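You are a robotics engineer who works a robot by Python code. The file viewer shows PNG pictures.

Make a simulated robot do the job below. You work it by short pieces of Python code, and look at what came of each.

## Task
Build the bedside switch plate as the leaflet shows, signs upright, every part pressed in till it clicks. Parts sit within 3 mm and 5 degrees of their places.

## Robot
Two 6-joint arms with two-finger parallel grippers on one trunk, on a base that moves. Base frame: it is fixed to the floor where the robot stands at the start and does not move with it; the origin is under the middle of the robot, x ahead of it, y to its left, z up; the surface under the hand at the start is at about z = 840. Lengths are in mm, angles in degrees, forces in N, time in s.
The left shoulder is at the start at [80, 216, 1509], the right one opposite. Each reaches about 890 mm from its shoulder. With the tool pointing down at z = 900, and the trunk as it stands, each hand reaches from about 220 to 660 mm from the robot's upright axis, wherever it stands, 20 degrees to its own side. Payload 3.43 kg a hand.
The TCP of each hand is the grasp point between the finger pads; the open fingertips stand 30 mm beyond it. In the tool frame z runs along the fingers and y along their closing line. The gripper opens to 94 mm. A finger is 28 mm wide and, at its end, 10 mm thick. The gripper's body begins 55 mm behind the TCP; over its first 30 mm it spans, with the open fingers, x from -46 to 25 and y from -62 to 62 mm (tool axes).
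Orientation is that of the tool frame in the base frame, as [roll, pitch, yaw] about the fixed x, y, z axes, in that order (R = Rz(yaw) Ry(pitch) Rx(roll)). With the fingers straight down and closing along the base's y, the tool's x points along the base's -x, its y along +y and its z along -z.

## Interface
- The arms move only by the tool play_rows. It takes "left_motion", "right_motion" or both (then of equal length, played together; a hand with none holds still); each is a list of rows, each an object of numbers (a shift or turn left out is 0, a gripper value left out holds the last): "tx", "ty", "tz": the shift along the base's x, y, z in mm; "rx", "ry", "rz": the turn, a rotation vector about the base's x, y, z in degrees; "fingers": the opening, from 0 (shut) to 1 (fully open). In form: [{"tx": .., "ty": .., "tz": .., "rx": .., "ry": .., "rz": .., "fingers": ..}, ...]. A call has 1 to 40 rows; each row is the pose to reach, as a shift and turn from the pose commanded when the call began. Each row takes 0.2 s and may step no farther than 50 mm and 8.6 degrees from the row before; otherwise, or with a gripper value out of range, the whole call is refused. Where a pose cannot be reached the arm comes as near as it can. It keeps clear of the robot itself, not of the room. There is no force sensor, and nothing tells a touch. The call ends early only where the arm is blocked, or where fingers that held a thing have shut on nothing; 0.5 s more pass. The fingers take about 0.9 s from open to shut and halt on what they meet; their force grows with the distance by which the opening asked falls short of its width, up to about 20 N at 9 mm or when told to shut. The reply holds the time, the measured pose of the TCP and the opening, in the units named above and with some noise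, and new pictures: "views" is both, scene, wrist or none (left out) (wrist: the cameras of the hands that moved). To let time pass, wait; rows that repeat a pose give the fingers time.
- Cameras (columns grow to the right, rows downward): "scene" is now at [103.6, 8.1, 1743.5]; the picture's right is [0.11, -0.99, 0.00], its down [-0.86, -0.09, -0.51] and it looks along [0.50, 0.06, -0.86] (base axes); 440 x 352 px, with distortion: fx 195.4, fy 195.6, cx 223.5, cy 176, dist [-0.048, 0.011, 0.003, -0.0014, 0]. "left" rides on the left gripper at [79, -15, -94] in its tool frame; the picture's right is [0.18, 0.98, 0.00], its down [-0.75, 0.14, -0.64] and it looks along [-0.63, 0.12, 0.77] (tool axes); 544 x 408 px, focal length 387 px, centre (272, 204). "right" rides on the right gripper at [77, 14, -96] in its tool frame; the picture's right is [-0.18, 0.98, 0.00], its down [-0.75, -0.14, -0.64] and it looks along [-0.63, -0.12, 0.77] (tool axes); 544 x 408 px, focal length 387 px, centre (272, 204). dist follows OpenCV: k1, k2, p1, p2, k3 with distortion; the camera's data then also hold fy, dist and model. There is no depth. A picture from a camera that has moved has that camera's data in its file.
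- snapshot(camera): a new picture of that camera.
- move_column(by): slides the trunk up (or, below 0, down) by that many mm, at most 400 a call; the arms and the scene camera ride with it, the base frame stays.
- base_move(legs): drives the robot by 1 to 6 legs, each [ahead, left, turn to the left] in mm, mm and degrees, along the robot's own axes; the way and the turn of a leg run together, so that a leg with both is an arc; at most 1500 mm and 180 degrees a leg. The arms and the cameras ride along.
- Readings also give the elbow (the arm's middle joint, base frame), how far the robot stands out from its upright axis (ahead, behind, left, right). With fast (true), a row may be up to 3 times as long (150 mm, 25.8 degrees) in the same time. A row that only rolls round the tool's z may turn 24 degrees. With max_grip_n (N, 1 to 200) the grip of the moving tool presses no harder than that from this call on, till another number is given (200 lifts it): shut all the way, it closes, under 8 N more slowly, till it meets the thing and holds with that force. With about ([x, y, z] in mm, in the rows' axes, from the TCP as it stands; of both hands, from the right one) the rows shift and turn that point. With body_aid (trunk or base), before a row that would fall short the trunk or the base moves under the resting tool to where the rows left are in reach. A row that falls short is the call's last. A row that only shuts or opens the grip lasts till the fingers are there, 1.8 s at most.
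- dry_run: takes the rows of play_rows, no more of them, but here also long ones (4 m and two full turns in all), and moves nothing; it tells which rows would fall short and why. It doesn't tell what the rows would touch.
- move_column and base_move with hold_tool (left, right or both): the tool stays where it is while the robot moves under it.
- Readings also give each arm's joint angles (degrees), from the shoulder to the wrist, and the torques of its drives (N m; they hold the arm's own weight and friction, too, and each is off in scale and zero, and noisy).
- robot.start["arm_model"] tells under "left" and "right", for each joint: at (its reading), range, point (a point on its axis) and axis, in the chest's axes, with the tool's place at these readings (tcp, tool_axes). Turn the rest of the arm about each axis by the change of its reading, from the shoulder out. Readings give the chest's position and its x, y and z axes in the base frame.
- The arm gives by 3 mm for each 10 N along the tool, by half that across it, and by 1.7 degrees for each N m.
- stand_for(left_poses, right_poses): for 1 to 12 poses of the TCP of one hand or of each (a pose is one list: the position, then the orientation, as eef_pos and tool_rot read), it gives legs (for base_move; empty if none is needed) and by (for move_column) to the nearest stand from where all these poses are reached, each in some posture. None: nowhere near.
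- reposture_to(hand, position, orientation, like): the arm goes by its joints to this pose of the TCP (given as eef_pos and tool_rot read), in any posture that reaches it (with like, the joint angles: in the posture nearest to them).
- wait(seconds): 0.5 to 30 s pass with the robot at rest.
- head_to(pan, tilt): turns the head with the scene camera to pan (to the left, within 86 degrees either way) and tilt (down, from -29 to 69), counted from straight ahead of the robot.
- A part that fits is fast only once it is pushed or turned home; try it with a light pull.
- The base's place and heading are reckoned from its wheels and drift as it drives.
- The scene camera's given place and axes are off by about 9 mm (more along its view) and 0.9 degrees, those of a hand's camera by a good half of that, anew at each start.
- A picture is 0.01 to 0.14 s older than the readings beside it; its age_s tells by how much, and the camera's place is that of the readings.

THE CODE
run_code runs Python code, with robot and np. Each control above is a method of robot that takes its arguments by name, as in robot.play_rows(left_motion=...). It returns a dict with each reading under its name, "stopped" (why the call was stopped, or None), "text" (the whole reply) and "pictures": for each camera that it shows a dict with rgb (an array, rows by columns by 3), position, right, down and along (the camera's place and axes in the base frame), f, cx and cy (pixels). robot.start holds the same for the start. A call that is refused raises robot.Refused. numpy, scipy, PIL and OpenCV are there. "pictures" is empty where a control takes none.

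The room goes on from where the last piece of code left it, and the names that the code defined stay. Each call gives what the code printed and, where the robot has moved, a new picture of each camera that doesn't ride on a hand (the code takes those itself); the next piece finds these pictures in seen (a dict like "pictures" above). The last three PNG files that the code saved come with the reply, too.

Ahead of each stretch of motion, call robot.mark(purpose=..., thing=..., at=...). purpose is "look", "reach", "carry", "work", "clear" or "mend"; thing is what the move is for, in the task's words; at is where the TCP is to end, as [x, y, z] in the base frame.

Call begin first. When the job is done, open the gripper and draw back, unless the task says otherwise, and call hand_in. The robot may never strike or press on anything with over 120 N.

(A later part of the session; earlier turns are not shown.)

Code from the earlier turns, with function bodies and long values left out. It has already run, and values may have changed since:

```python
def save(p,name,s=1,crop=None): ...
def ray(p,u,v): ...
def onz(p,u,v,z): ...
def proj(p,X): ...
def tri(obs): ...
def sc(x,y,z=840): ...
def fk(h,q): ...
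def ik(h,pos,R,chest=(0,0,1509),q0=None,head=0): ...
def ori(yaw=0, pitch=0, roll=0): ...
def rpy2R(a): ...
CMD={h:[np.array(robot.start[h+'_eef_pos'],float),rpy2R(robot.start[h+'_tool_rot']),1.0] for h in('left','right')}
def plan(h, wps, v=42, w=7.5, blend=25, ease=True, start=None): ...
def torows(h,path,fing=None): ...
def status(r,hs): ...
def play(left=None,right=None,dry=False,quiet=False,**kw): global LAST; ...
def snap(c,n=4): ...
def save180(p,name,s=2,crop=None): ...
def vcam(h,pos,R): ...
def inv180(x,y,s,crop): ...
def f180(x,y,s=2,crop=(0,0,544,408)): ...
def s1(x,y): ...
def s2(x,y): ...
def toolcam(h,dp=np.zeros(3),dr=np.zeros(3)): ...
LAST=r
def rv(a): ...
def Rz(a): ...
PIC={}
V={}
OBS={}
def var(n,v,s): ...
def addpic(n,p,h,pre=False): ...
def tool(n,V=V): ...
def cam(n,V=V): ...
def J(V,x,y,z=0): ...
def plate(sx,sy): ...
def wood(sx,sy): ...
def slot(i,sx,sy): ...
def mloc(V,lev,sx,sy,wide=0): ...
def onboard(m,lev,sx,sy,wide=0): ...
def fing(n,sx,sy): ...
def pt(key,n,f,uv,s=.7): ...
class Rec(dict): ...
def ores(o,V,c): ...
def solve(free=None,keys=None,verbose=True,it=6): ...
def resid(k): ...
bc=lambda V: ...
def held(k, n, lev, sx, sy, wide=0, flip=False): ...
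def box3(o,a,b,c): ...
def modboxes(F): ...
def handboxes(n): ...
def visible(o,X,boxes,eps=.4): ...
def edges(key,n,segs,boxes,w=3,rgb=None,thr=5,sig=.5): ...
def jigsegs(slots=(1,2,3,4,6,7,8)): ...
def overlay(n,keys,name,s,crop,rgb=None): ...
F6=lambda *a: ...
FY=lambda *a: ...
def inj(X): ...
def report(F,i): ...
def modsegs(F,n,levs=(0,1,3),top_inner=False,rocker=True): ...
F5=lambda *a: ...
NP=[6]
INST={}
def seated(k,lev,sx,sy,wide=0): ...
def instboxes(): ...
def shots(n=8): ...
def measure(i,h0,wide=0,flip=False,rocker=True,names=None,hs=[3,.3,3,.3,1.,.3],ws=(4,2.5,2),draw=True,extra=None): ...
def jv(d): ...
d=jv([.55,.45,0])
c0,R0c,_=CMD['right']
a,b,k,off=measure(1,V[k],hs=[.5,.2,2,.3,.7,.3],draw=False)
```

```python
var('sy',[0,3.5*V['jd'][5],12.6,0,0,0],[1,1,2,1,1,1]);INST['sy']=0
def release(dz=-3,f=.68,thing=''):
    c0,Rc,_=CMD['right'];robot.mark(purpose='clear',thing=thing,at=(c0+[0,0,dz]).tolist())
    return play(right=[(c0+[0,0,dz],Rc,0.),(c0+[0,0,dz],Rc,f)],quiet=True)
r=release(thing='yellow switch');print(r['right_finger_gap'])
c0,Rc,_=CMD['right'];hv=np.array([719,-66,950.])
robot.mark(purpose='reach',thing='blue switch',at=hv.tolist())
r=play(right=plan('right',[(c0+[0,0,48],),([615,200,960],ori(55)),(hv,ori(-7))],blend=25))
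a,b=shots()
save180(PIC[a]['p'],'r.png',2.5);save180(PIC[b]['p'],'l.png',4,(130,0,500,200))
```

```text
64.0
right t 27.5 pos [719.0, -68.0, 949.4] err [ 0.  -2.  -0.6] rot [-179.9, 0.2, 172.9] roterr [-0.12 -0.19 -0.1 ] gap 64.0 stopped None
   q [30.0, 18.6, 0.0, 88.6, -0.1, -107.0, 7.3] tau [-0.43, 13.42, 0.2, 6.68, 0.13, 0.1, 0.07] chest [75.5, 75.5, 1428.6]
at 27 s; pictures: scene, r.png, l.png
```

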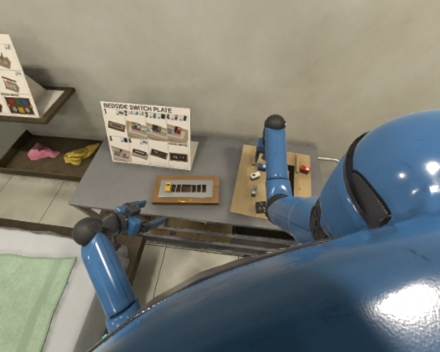

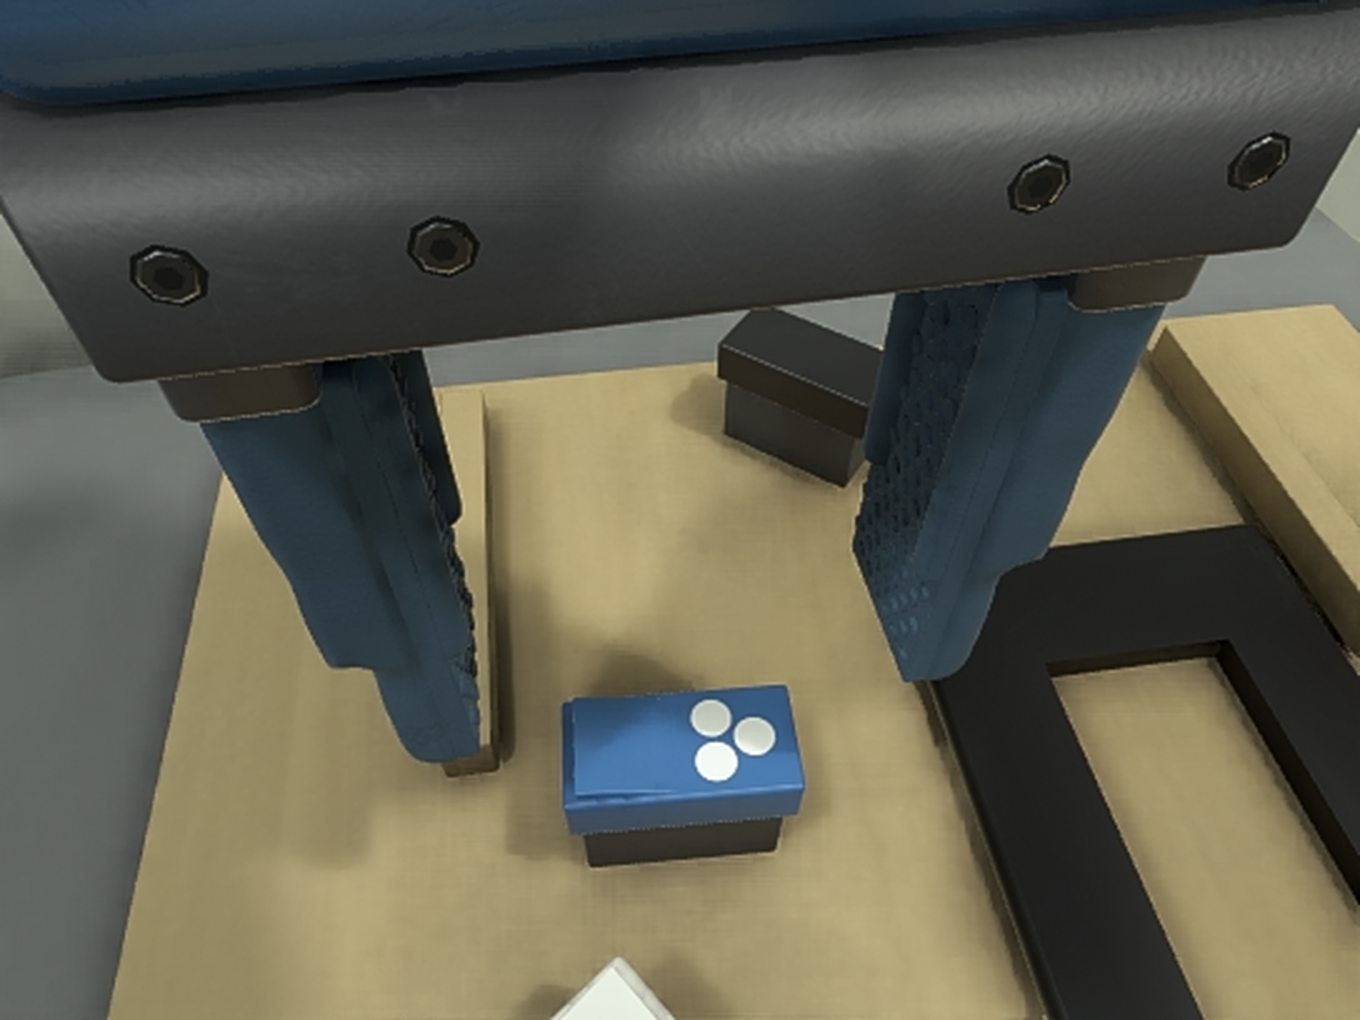

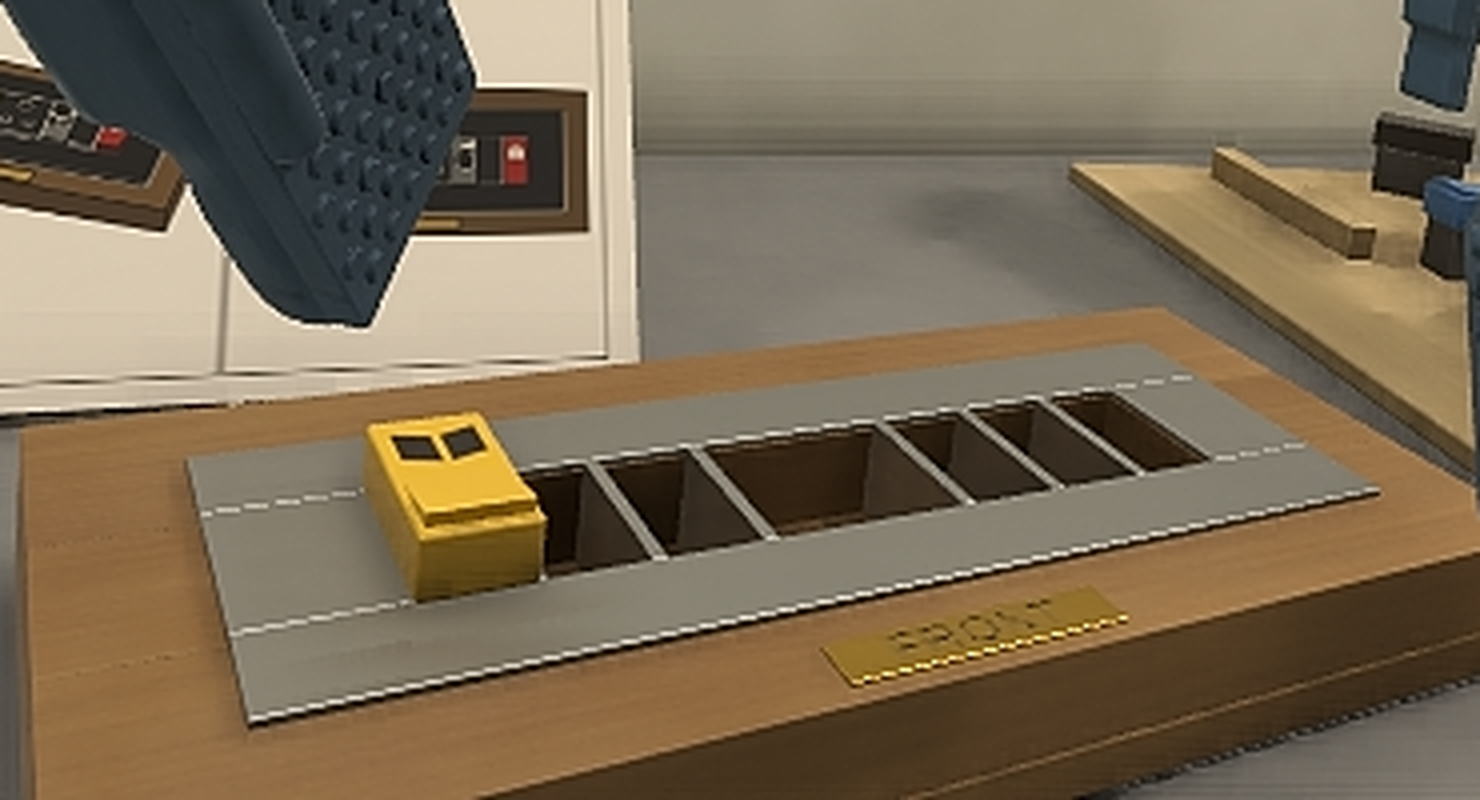

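```python
def fitpart(m,n,picks,init=None,s=2.5,crop=(0,0,544,408),wide=0,rocker=True,draw=True,ws=(3,2,2),extra=[]):
    if init is not None: var(m,init,[20,20,20])
    F=lambda *x:onboard(m,*x,wide=wide);OBS['p'+m+n]=[]
    for x,xy in picks: pt('p'+m+n,n,F(*x),f180(*xy,s,crop),1.5)
    if picks: solve(free=[m],keys=['p'+m+n],verbose=0,it=12)
    for w in ws:
        edges('e'+m+n,n,modsegs(F,n,rocker=rocker),handboxes(n)+modboxes(F)+extra,w)
        solve(free=[m],keys=['p'+m+n,'e'+m+n],verbose=0)
    solve(free=[m],keys=['p'+m+n,'e'+m+n])
    if draw:
        u,v=proj(cam(n),F(1,0,0)(V))[0].astype(int);overlay(n,['e'+m+n],m+'.png',6,(u-80,v-60,u+80,v+60))
print(a,b)
fitpart('blue',a,[((0,1,1),(786,686)),((3,-1,-1),(590,866)),((3,1,-1),(777,851))],[722,-66,-100])
fitpart('black',a,[((0,1,1),(718,345)),((3,1,1),(726,434)),((3,-1,1),(845,486))],[815,-133,35],rocker=False)
for z in (856,858,860):
    q=[onz(cam(a),*f180(x,y,2.5),z) for x,y in((1252,524),(1046,663),(1229,639),(932,685),(1048,1000),(1355,680))];print(z,np.array(q)[:,:2].round(1).tolist())
print([onz(cam(a),*f180(x,y,2.5),849.5) for x,y in((1216,657),)])
print(tool(a)[0]-CMD['right'][0])
```

```text
R11 L11
rms 0.38 n 136
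blue [ 719.7   -67.   -102.57] +- [0.05 0.05 0.24]
rms 0.43 n 70
black [ 817.46 -134.56   39.24] +- [0.12 0.09 0.52]
856 [[747.4, -234.2], [726.6, -159.6], [719.2, -205.1], [729.4, -131.3], [662.6, -121.0], [700.9, -225.8]]
858 [[746.3, -232.2], [725.7, -158.4], [718.4, -203.4], [728.4, -130.3], [662.4, -120.2], [700.3, -223.9]]
860 [[745.2, -230.3], [724.8, -157.2], [717.6, -201.8], [727.5, -129.4], [662.2, -119.4], [699.7, -222.0]]
[array([ 718.42, -204.12,  849.5 ])]
[ 0.54 -0.9   0.02]
at 27 s; pictures: blue.png, black.png
```

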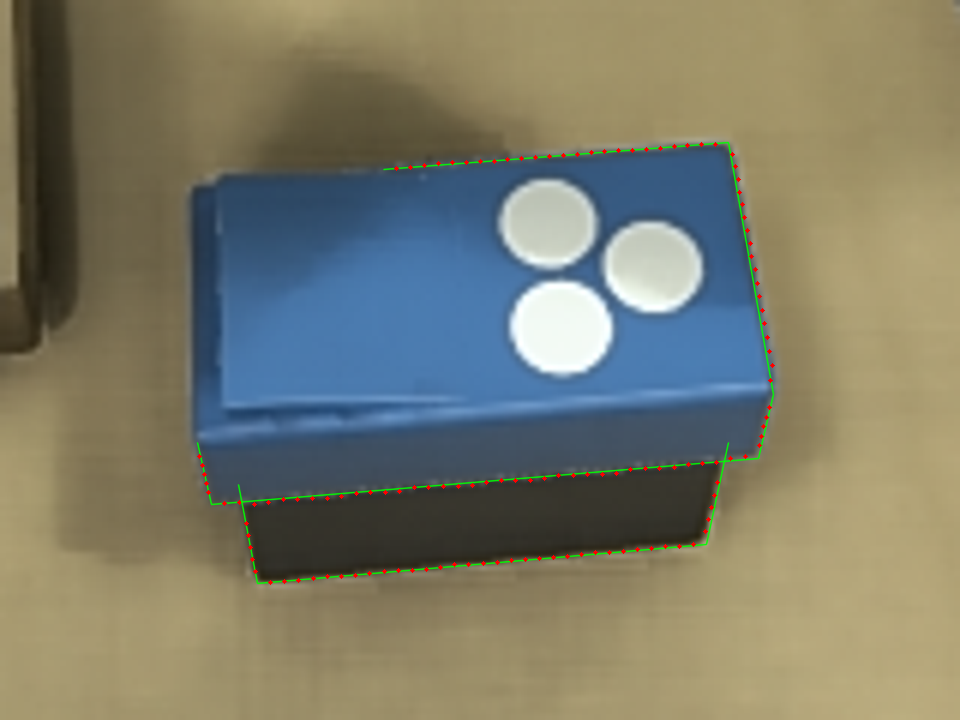

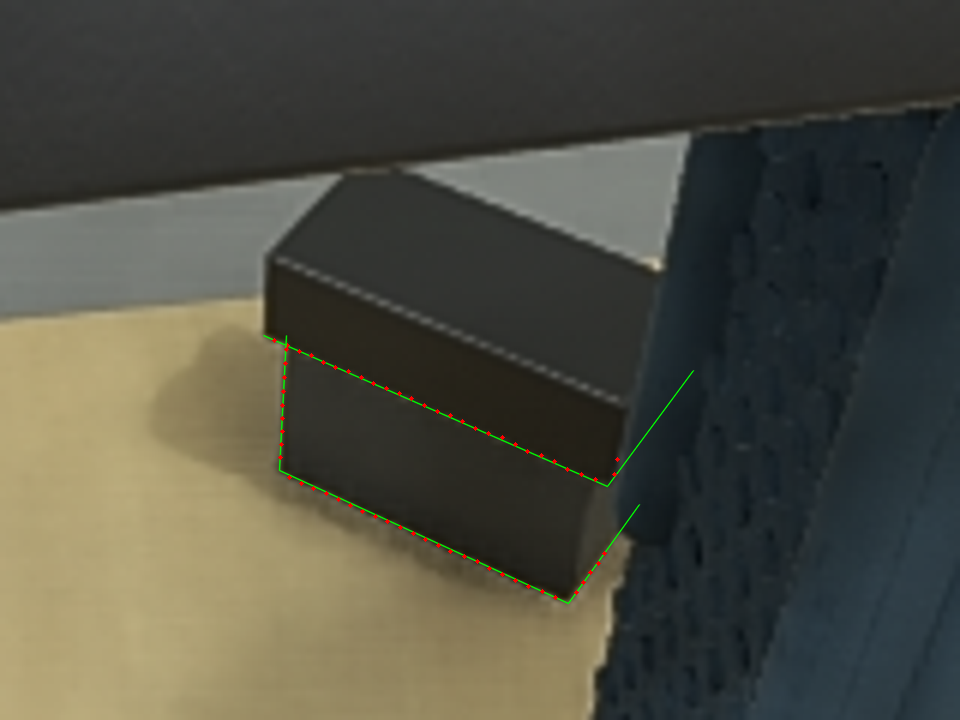

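```python
def grasp(m,thing,n,offs=3.5,flip=False,z=905.4,wide=0,rocker=True):
    q=V[m];Rg=ori(q[2]+(-90 if flip else 90))
    g=np.array([q[0],q[1],z])+Rz(q[2])@[0,-offs,0]
    e=tool(n)[0]-CMD['right'][0];g[:2]-=e[:2]*.8
    robot.mark(purpose='reach',thing=thing,at=g.tolist())
    path=plan('right',[(g+[0,0,18],Rg),(g,Rg)],v=18,blend=5)+[(g,Rg,0.0)]
    r=play(right=path)
    NP[0]+=1;a='R%d'%NP[0];addpic(a,snap('right',8),'right');k='h'+a
    var(k,[offs if flip else -offs,0.2,21.2,0,0,0],[3,.3,1,.3,.3,.3]);F=lambda *x:held(k,a,*x,wide=wide,flip=flip)
    for w in(6,3,2):
        edges('eh'+a,a,modsegs(F,a,rocker=rocker),handboxes(a)+modboxes(F),w);solve(free=[k],keys=['eh'+a],verbose=w==2)
    overlay(a,['eh'+a],'r.png',5,(160,50,390,240))
    return k
k=grasp('blue','blue switch',a)
```

```text
right t 30.1 pos [717.2, -65.1, 905.8] err [1.35 0.42 0.4 ] rot [-179.7, -0.1, 167.5] roterr [-0.27  0.16  0.07] gap 44.0 stopped None
   q [29.8, 17.5, 0.0, 82.2, -0.3, -99.8, 13.0] tau [-0.28, 13.07, 0.18, 6.43, 0.09, 0.1, 0.04] chest [75.3, 75.4, 1428.6]
rms 0.52 n 157
hR12 [-3.07  0.13 22.39 -0.14 -0.27 -0.14] +- [0.13 0.06 0.19 0.16 0.19 0.18]
at 30 s; pictures: scene, r.png
```

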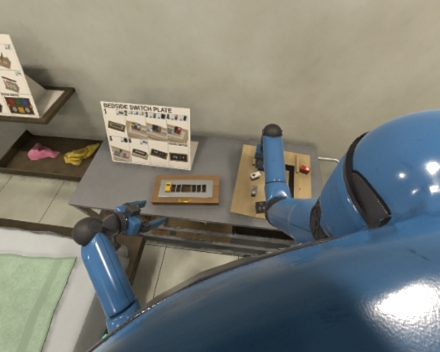

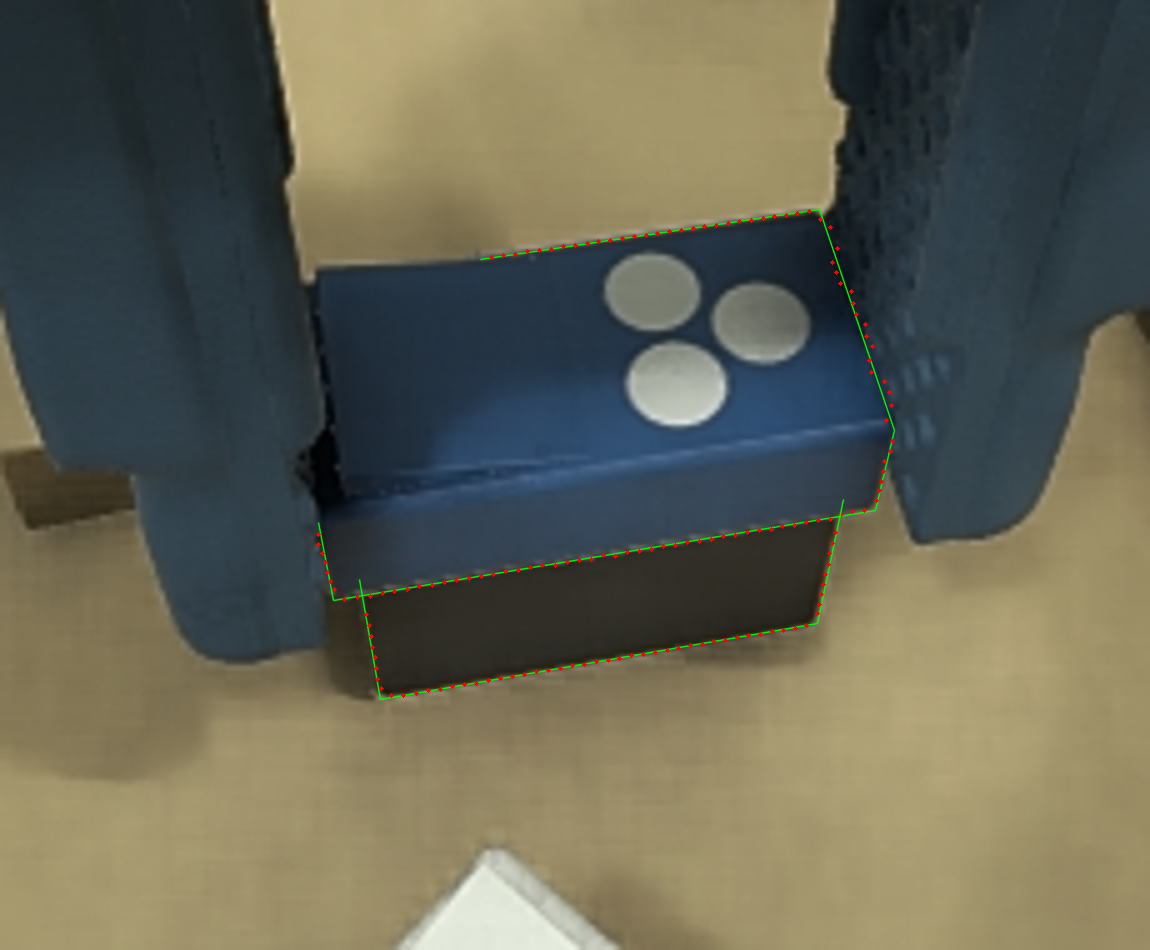

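```python
def hoverpose(i,k,flip=False,gapz=8,e=(.3,1.3,-.5)):
    Ri=ori(V['jig'][3]+(-90 if flip else 90)-.1);s=slot(i,0,0)(V)
    return s+[0,0,gapz+34.1]-Ri@V[k][:3]-np.array(e),Ri
hv,Ri=hoverpose(2,k);print(hv)
robot.mark(purpose='carry',thing='blue switch',at=hv.tolist())
c0,Rc,_=CMD['right']
r=play(right=plan('right',[(c0+[0,0,55],),([615,200,964],ori(58)),(hv+[0,0,24],Ri),(hv,Ri)],blend=25))
a,b,k,off=measure(2,V[k],hs=[1,.3,1,.3,.7,.3])
```

```text
[580.42 343.62 941.21]
right t 34.1 pos [581.9, 343.7, 941.3] err [1.48 0.08 0.09] rot [179.9, -0.3, -87.7] roterr [-0.3   0.09  0.08] gap 44.0 stopped None
   q [-21.3, 29.1, 0.0, 70.5, -0.1, -99.8, -40.6] tau [-0.18, 16.13, 0.14, 6.82, 0.1, 0.02, 0.08] chest [75.6, 75.3, 1428.6]
R13 held [-2.9   0.26 22.1  -0.32 -0.08 -0.07] e [-0.32 -0.39 -0.1  -0.01  0.11 -0.06] [ 1.23  0.07  0.28  0.04 -0.05  0.1 ] tool-cmd [-0.01  0.59 -0.68]
bottom off [-0.87 -1.05  8.09] top off [-0.55 -0.96 42.2 ] yaw -0.06
at 34 s; pictures: scene, r.png, l.png
```

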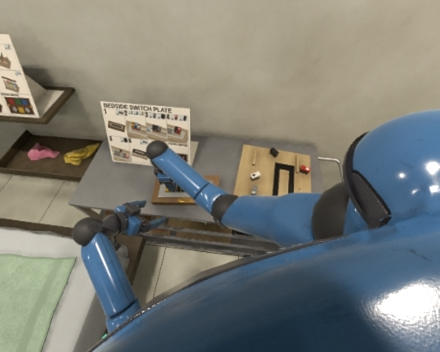

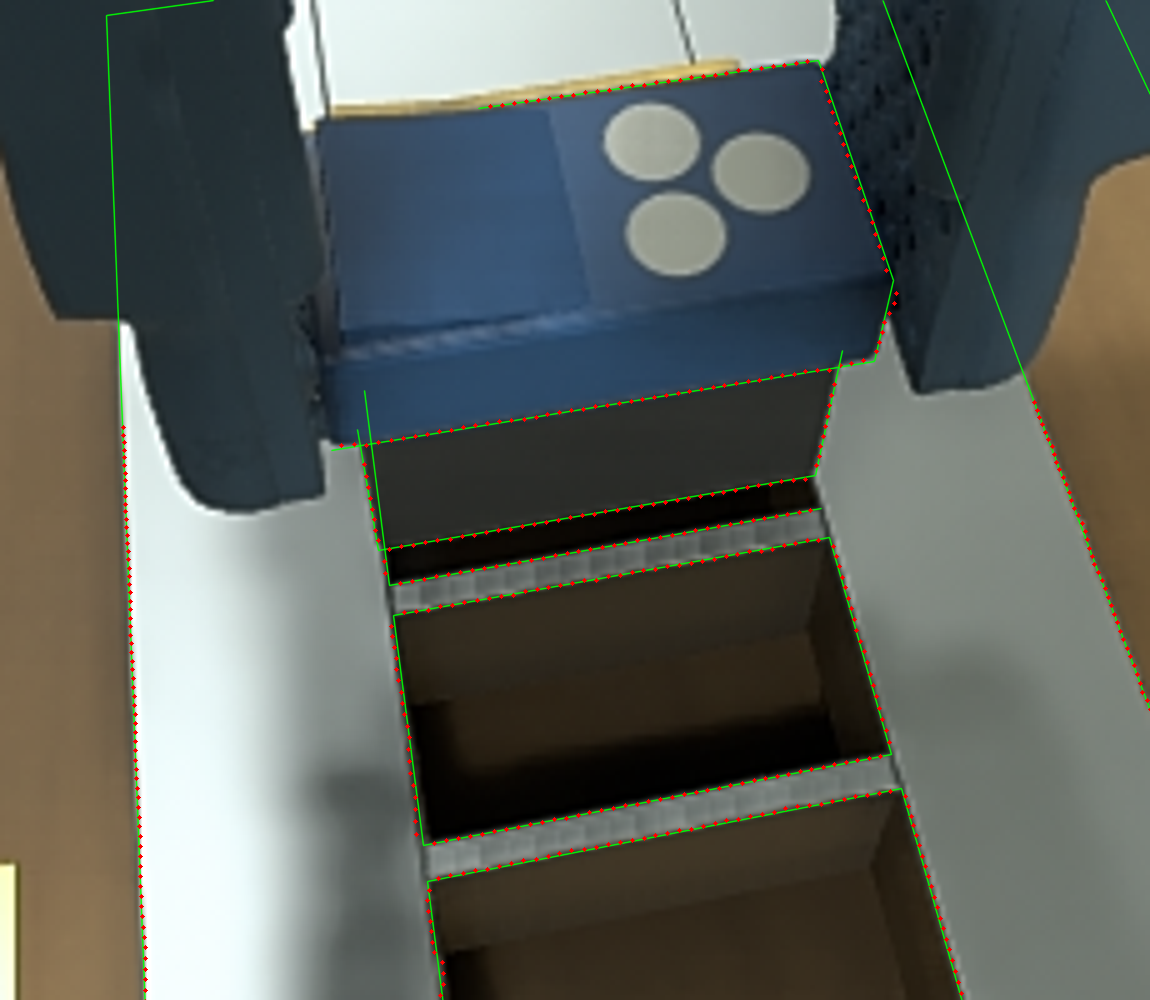

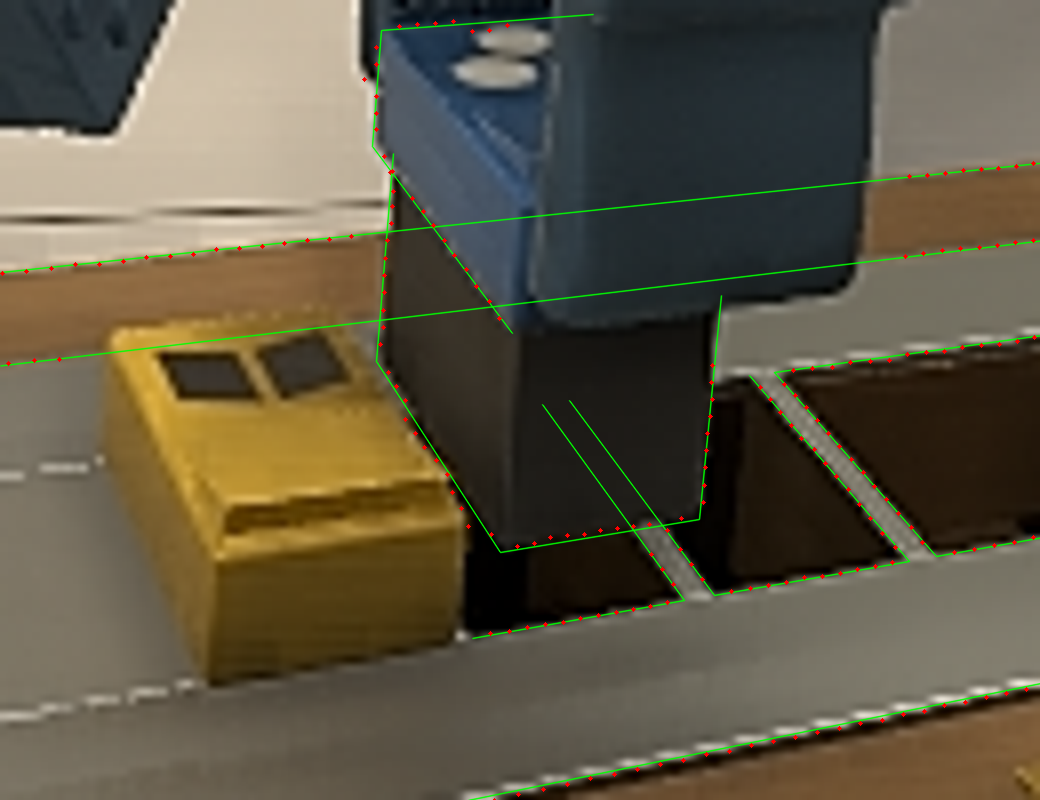

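```python
def enter(i,k,off,thing,**kw):
    c0,Rc,_=CMD['right'];d=jv([-off[0]+.1,-off[1]+.05,0]);D=off[2]+4.5
    robot.mark(purpose='carry',thing=thing,at=(c0+d+[0,0,-D]).tolist())
    play(right=[(c0+d+[0,0,-D*s],Rc,0.) for s in(.15,.36,.58,.8,1)])
    return measure(i,V[k],hs=[.5,.2,.7,.3,1.5,.3],**kw)
def press(i,k,off,thing,over=11,pull=3,**kw):
    c0,Rc,_=CMD['right'];d=jv([-off[0]-.1,-off[1],0])*.8;D=off[2]+21.4
    robot.mark(purpose='work',thing=thing,at=(c0+d+[0,0,-D]).tolist())
    play(right=[(c0+d+[0,0,-(D+over)*s],Rc,0.) for s in np.linspace(0,1,8)[1:]])
    a,b,k,off=measure(i,V[k],hs=[.5,.2,2,.3,.7,.3],**kw)
    if off[2]>-20.6: print('NOT SEATED');return a,b,k,off
    c0,Rc,_=CMD['right'];U=tool(a)[0][2]-c0[2]+pull
    play(right=[(c0+[0,0,U*s],Rc,0.) for s in(.4,.8,1)])
    return measure(i,V[k],hs=[.5,.2,2,.3,.7,.3],**kw)
a,b,k,off=enter(2,k,off,'blue switch')
if off[2]<-3 and abs(V[k][4])<1.5: a,b,k,off=press(2,k,off,'blue switch')
```

```text
right t 35.4 pos [582.6, 345.2, 927.6] err [ 1.25  0.45 -1.03] rot [179.9, -0.3, -87.8] roterr [-0.3   0.09 -0.02] gap 44.0 stopped None
   q [-21.3, 29.2, 0.0, 68.0, -0.1, -97.4, -40.6] tau [-0.65, 16.03, 0.07, 6.6, 0.02, 0.1, 0.08] chest [75.6, 75.5, 1428.6]
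R14 held [-2.79  0.48 21.59 -0.68  0.7   0.08] e [-0.5   0.19 -0.38 -0.    0.06 -0.05] [ 1.28 -0.07  0.37  0.05 -0.03  0.11] tool-cmd [-0.09  0.56 -0.89]
bottom off [-0.4  -0.57 -4.18] top off [ 0.13 -0.   29.92] yaw -0.28
right t 37.1 pos [580.6, 345.3, 910.5] err [-0.97  0.08 10.09] rot [-179.8, -0.1, -87.8] roterr [-0.09 -0.2  -0.02] gap 44.0 stopped None
   q [-21.2, 29.7, 0.0, 63.6, -0.1, -93.4, -40.6] tau [-1.21, 8.25, 0.31, 1.11, 0.29, 0.77, 0.08] chest [71.5, 73.4, 1427.6]
R15 held [-2.63  0.45 21.3  -0.5   0.32 -0.04] e [ 0.46 -0.19 -0.16  0.02  0.04 -0.03] [ 0.09 -0.07 -0.19 -0.04  0.08  0.  ] tool-cmd [-0.8   0.13 10.  ]
bottom off [ -0.45  -0.26 -21.22] top off [-0.21 -0.04 12.89] yaw -0.13
right t 37.9 pos [580.7, 345.5, 910.6] err [-0.87  0.28 -2.81] rot [180.0, -0.3, -87.8] roterr [-0.3  -0.01 -0.02] gap 44.0 stopped None
   q [-21.3, 29.1, 0.0, 65.1, -0.2, -94.4, -40.5] tau [0.2, 19.1, 0.08, 8.46, 0.06, -0.13, -0.01] chest [76.5, 76.9, 1428.2]
R16 held [-2.67  0.49 21.48 -0.42 -0.25 -0.09] e [ 0.81 -0.06  0.07  0.03  0.03 -0.04] [ 0.9  -0.27  0.02 -0.03 -0.02 -0.1 ] tool-cmd [-0.71  0.27 -2.89]
bottom off [ -0.5    0.06 -21.29] top off [-0.21  0.07 12.82] yaw -0.06
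at 38 s; pictures: scene, r.png, l.png
```

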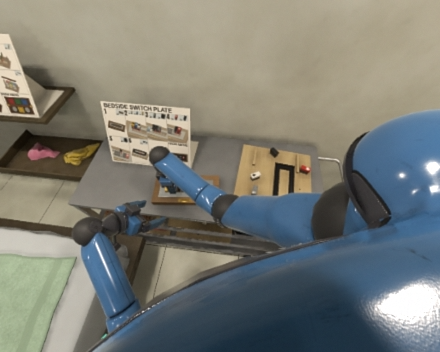

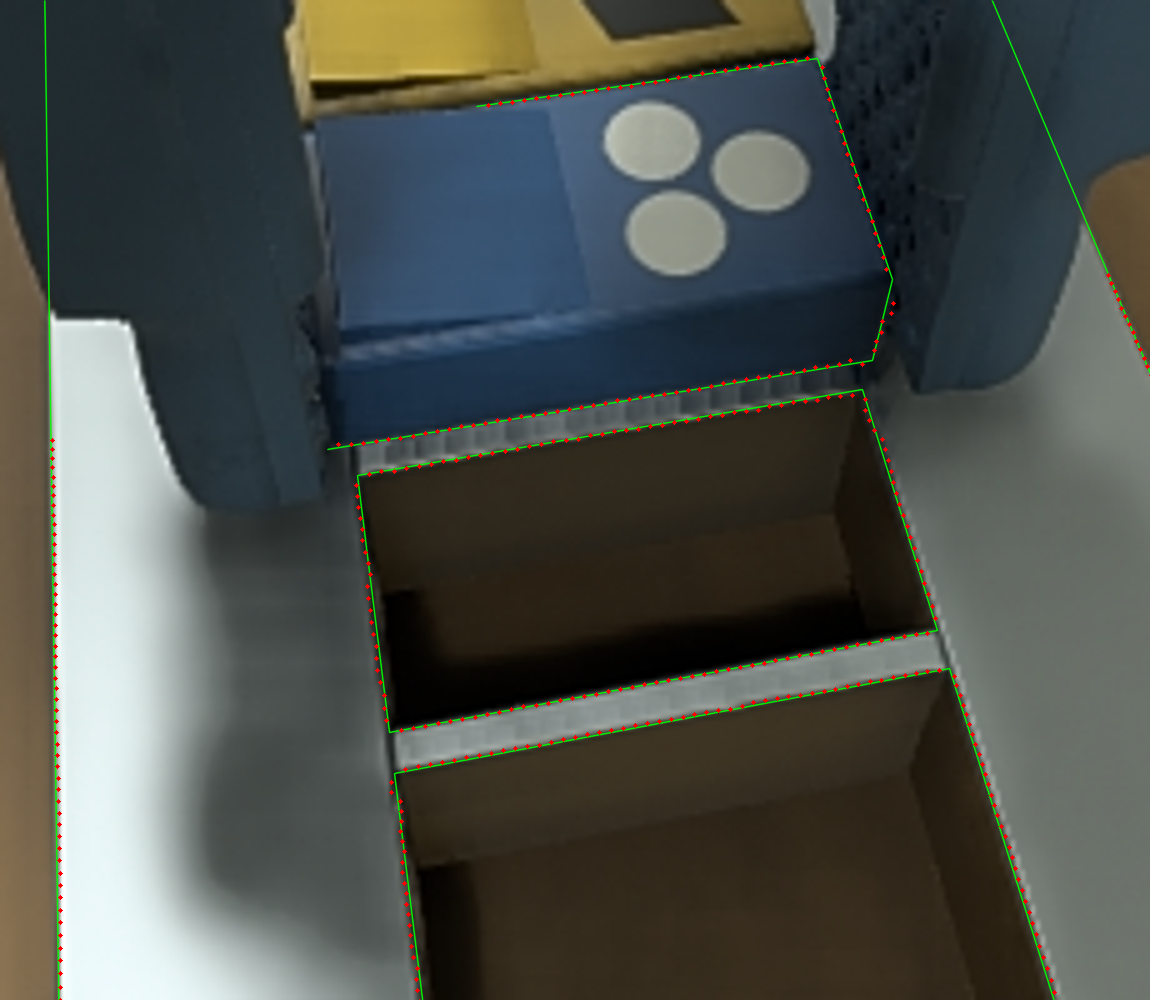

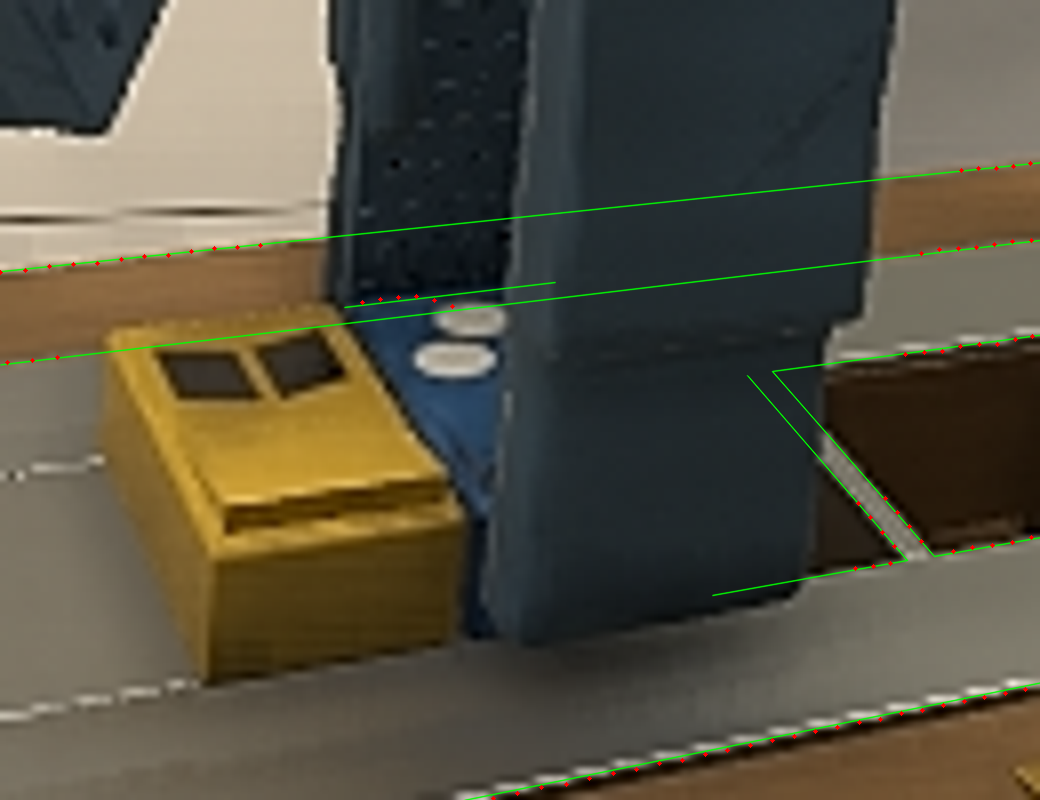

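```python
var('sb',[0,2.5*V['jd'][5],12.6,0,0,0],[1,1,2,1,1,1]);INST['sb']=0
r=release(thing='blue switch');print(r['right_finger_gap'])
def overpart(m,flip=False,offs=3.5,z=948):
    q=V[m];return np.array([q[0],q[1],z])+Rz(q[2])@[0,-offs,0],ori(q[2]+(-90 if flip else 90))
c0,Rc,_=CMD['right'];hv,Rg=overpart('white',True)
robot.mark(purpose='reach',thing='white switch',at=hv.tolist())
r=play(right=plan('right',[(c0+[0,0,46],),(hv,Rg)],blend=25))
a,b=shots()
save180(PIC[a]['p'],'r.png',2.5);save180(PIC[b]['p'],'l.png',4,(130,0,500,200))
fitpart('white',a,[],ws=(6,4,2,2));print(tool(a)[0]-CMD['right'][0])
```

```text
64.0
right t 41.7 pos [670.8, -26.8, 947.1] err [ 1.02  0.83 -0.9 ] rot [-180.0, 0.0, -153.9] roterr [-0.   -0.    0.08] gap 64.0 stopped None
   q [24.6, 11.3, 0.0, 98.4, -0.1, -109.8, -20.4] tau [-0.38, 11.07, 0.24, 6.23, 0.0, 0.09, 0.0] chest [76.6, 76.9, 1428.3]
rms 0.37 n 132
white [666.97 -29.68 115.54] +- [0.05 0.05 0.22]
[ 0.89  0.88 -0.42]
at 42 s; pictures: scene, r.png, l.png, white.png
```

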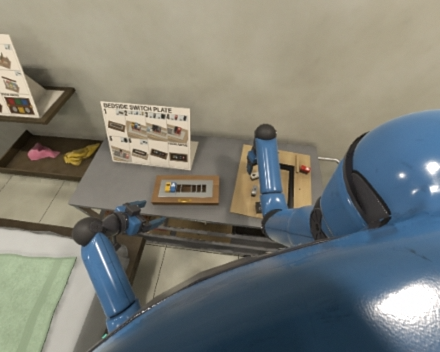

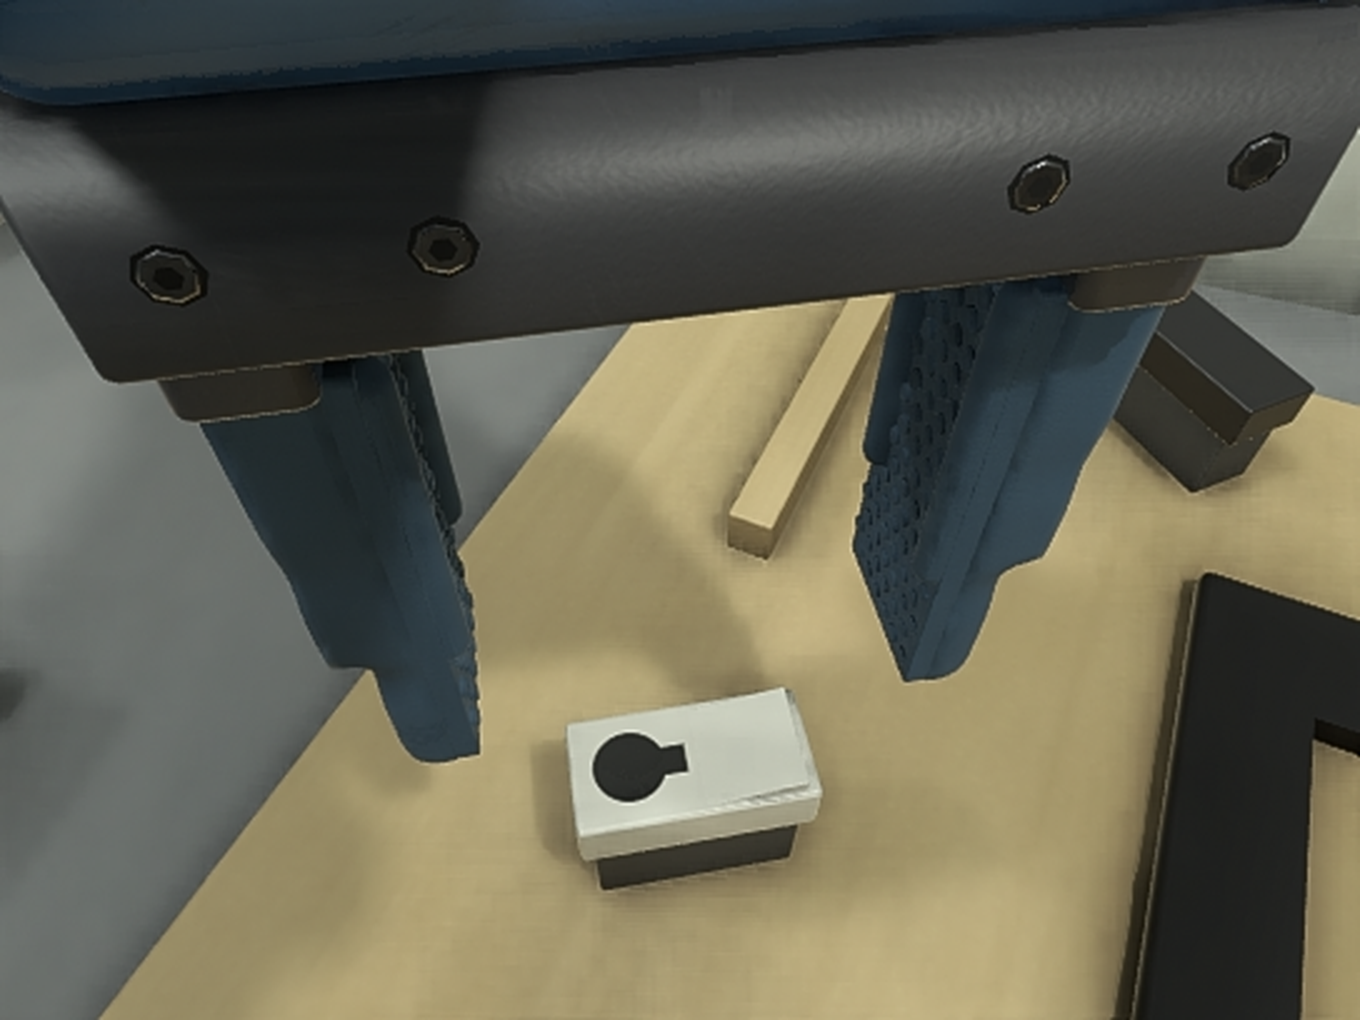

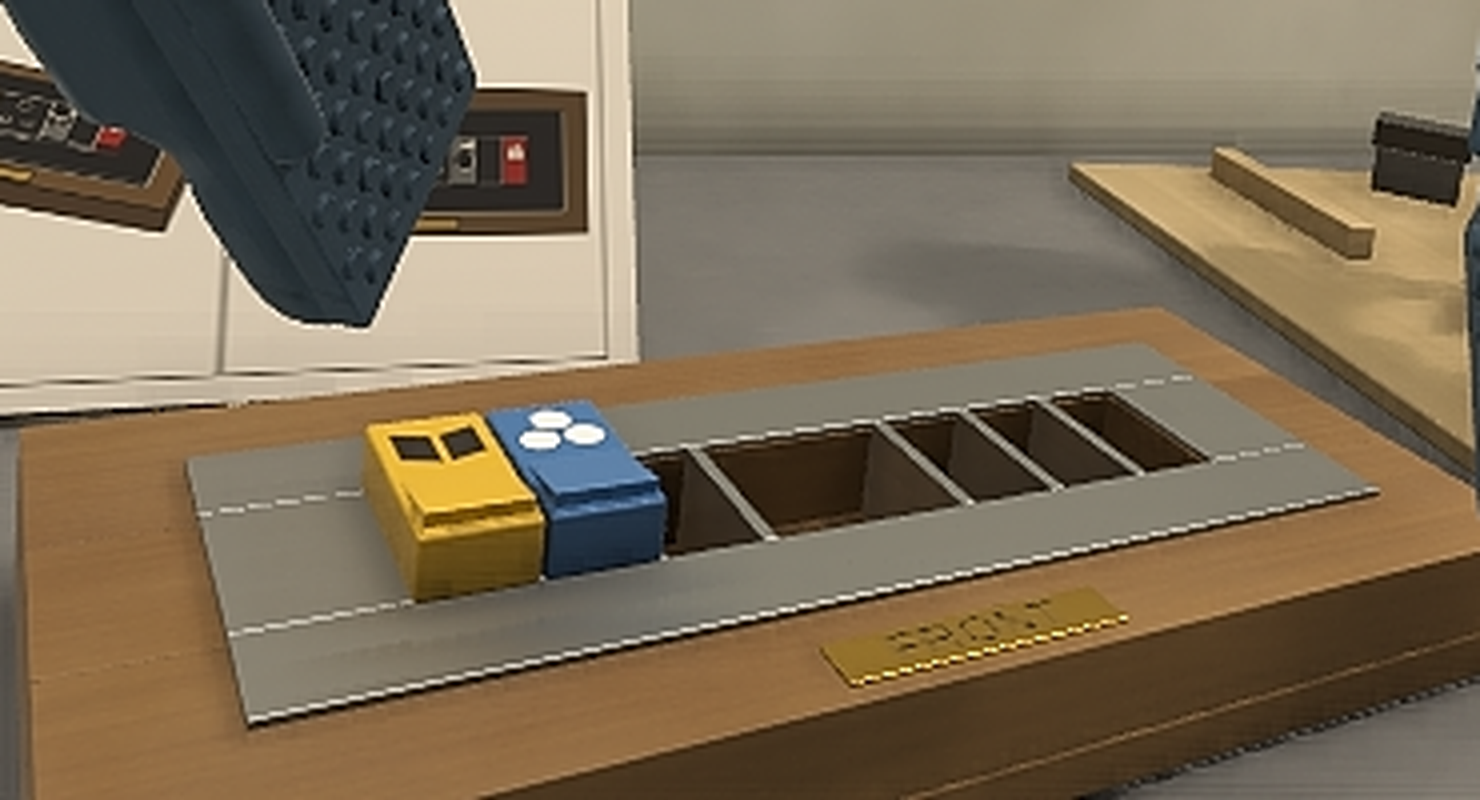

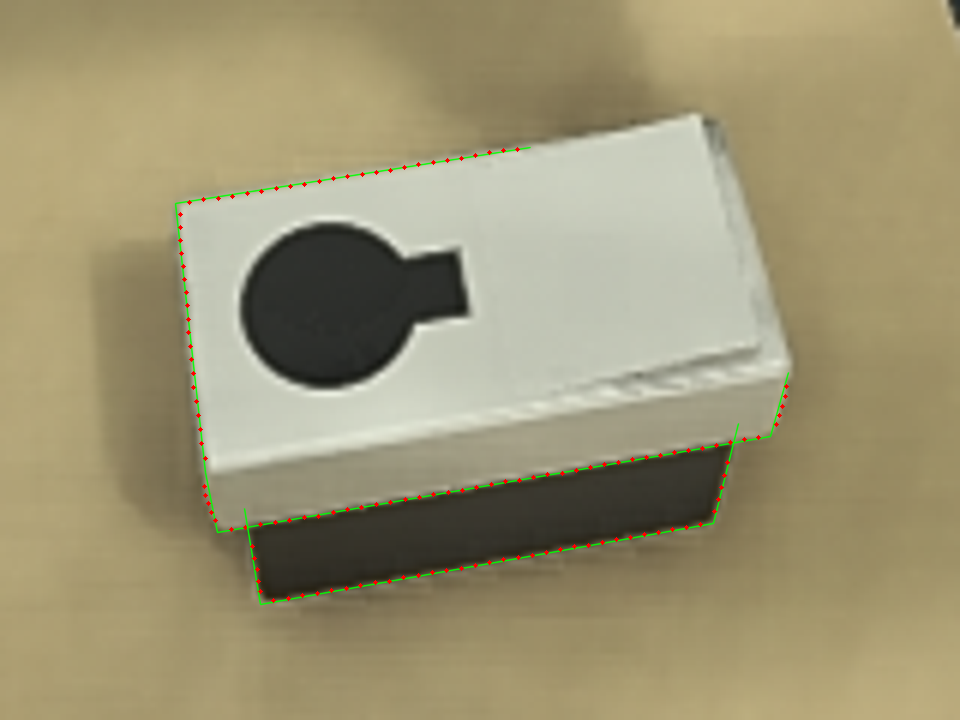

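```python
RW=a
k=grasp('white','white switch',a,flip=True,z=905.0)
assert abs(LAST['right_finger_gap']-44)<1.5 and abs(V[k][0]-3.5)<1.5
hv,Ri=hoverpose(3,k,True,e=(-.3,.7,-.6));print(hv)
robot.mark(purpose='carry',thing='white switch',at=hv.tolist())
c0,Rc,_=CMD['right']
path=plan('right',[(c0+[0,0,56],),(hv+[0,0,24],Ri),(hv,Ri)],blend=25,w=8.3)
r=play(right=path)
a,b,k,off=measure(3,V[k],flip=True,hs=[1,.3,1,.3,.7,.3])
overlay(a,['ej'+a,'eh'+a],'r.png',4,(110,0,440,280))
```

```text
right t 44.3 pos [671.1, -27.9, 904.7] err [ 1.68  0.98 -0.3 ] rot [-179.8, -0.2, -154.2] roterr [-0.27  0.09  0.26] gap 43.9 stopped None
   q [24.9, 10.2, 0.0, 92.0, -0.2, -102.4, -20.2] tau [-0.59, 11.34, 0.08, 6.62, 0.03, -0.04, 0.06] chest [76.7, 76.9, 1428.3]
rms 0.29 n 136
hR18 [ 3.55  0.01 20.64 -0.33 -0.28 -0.2 ] +- [0.16 0.1  0.27 0.21 0.19 0.2 ]
[581.83 320.58 939.56]
right t 48.4 pos [582.0, 319.6, 939.3] err [ 0.17 -0.98 -0.26] rot [-179.8, 0.2, 91.9] roterr [-0.21  0.19 -0.32] gap 43.9 stopped None
   q [-19.6, 25.8, 0.0, 75.5, -0.1, -101.5, 137.9] tau [0.13, 15.75, 0.14, 6.2, 0.08, 0.11, -0.01] chest [76.8, 76.8, 1428.3]
R19 held [ 3.78  0.06 20.18 -1.27 -0.11 -0.14] e [-1.26 -0.4  -0.6  -0.03  0.05  0.01] [ 0.5  -0.72 -0.08 -0.06  0.06 -0.08] tool-cmd [-1.09 -1.2  -0.39]
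bottom off [-0.15 -1.96  8.65] top off [-0.84 -1.74 42.76] yaw -0.16
at 48 s; pictures: scene, l.png, r.png
```

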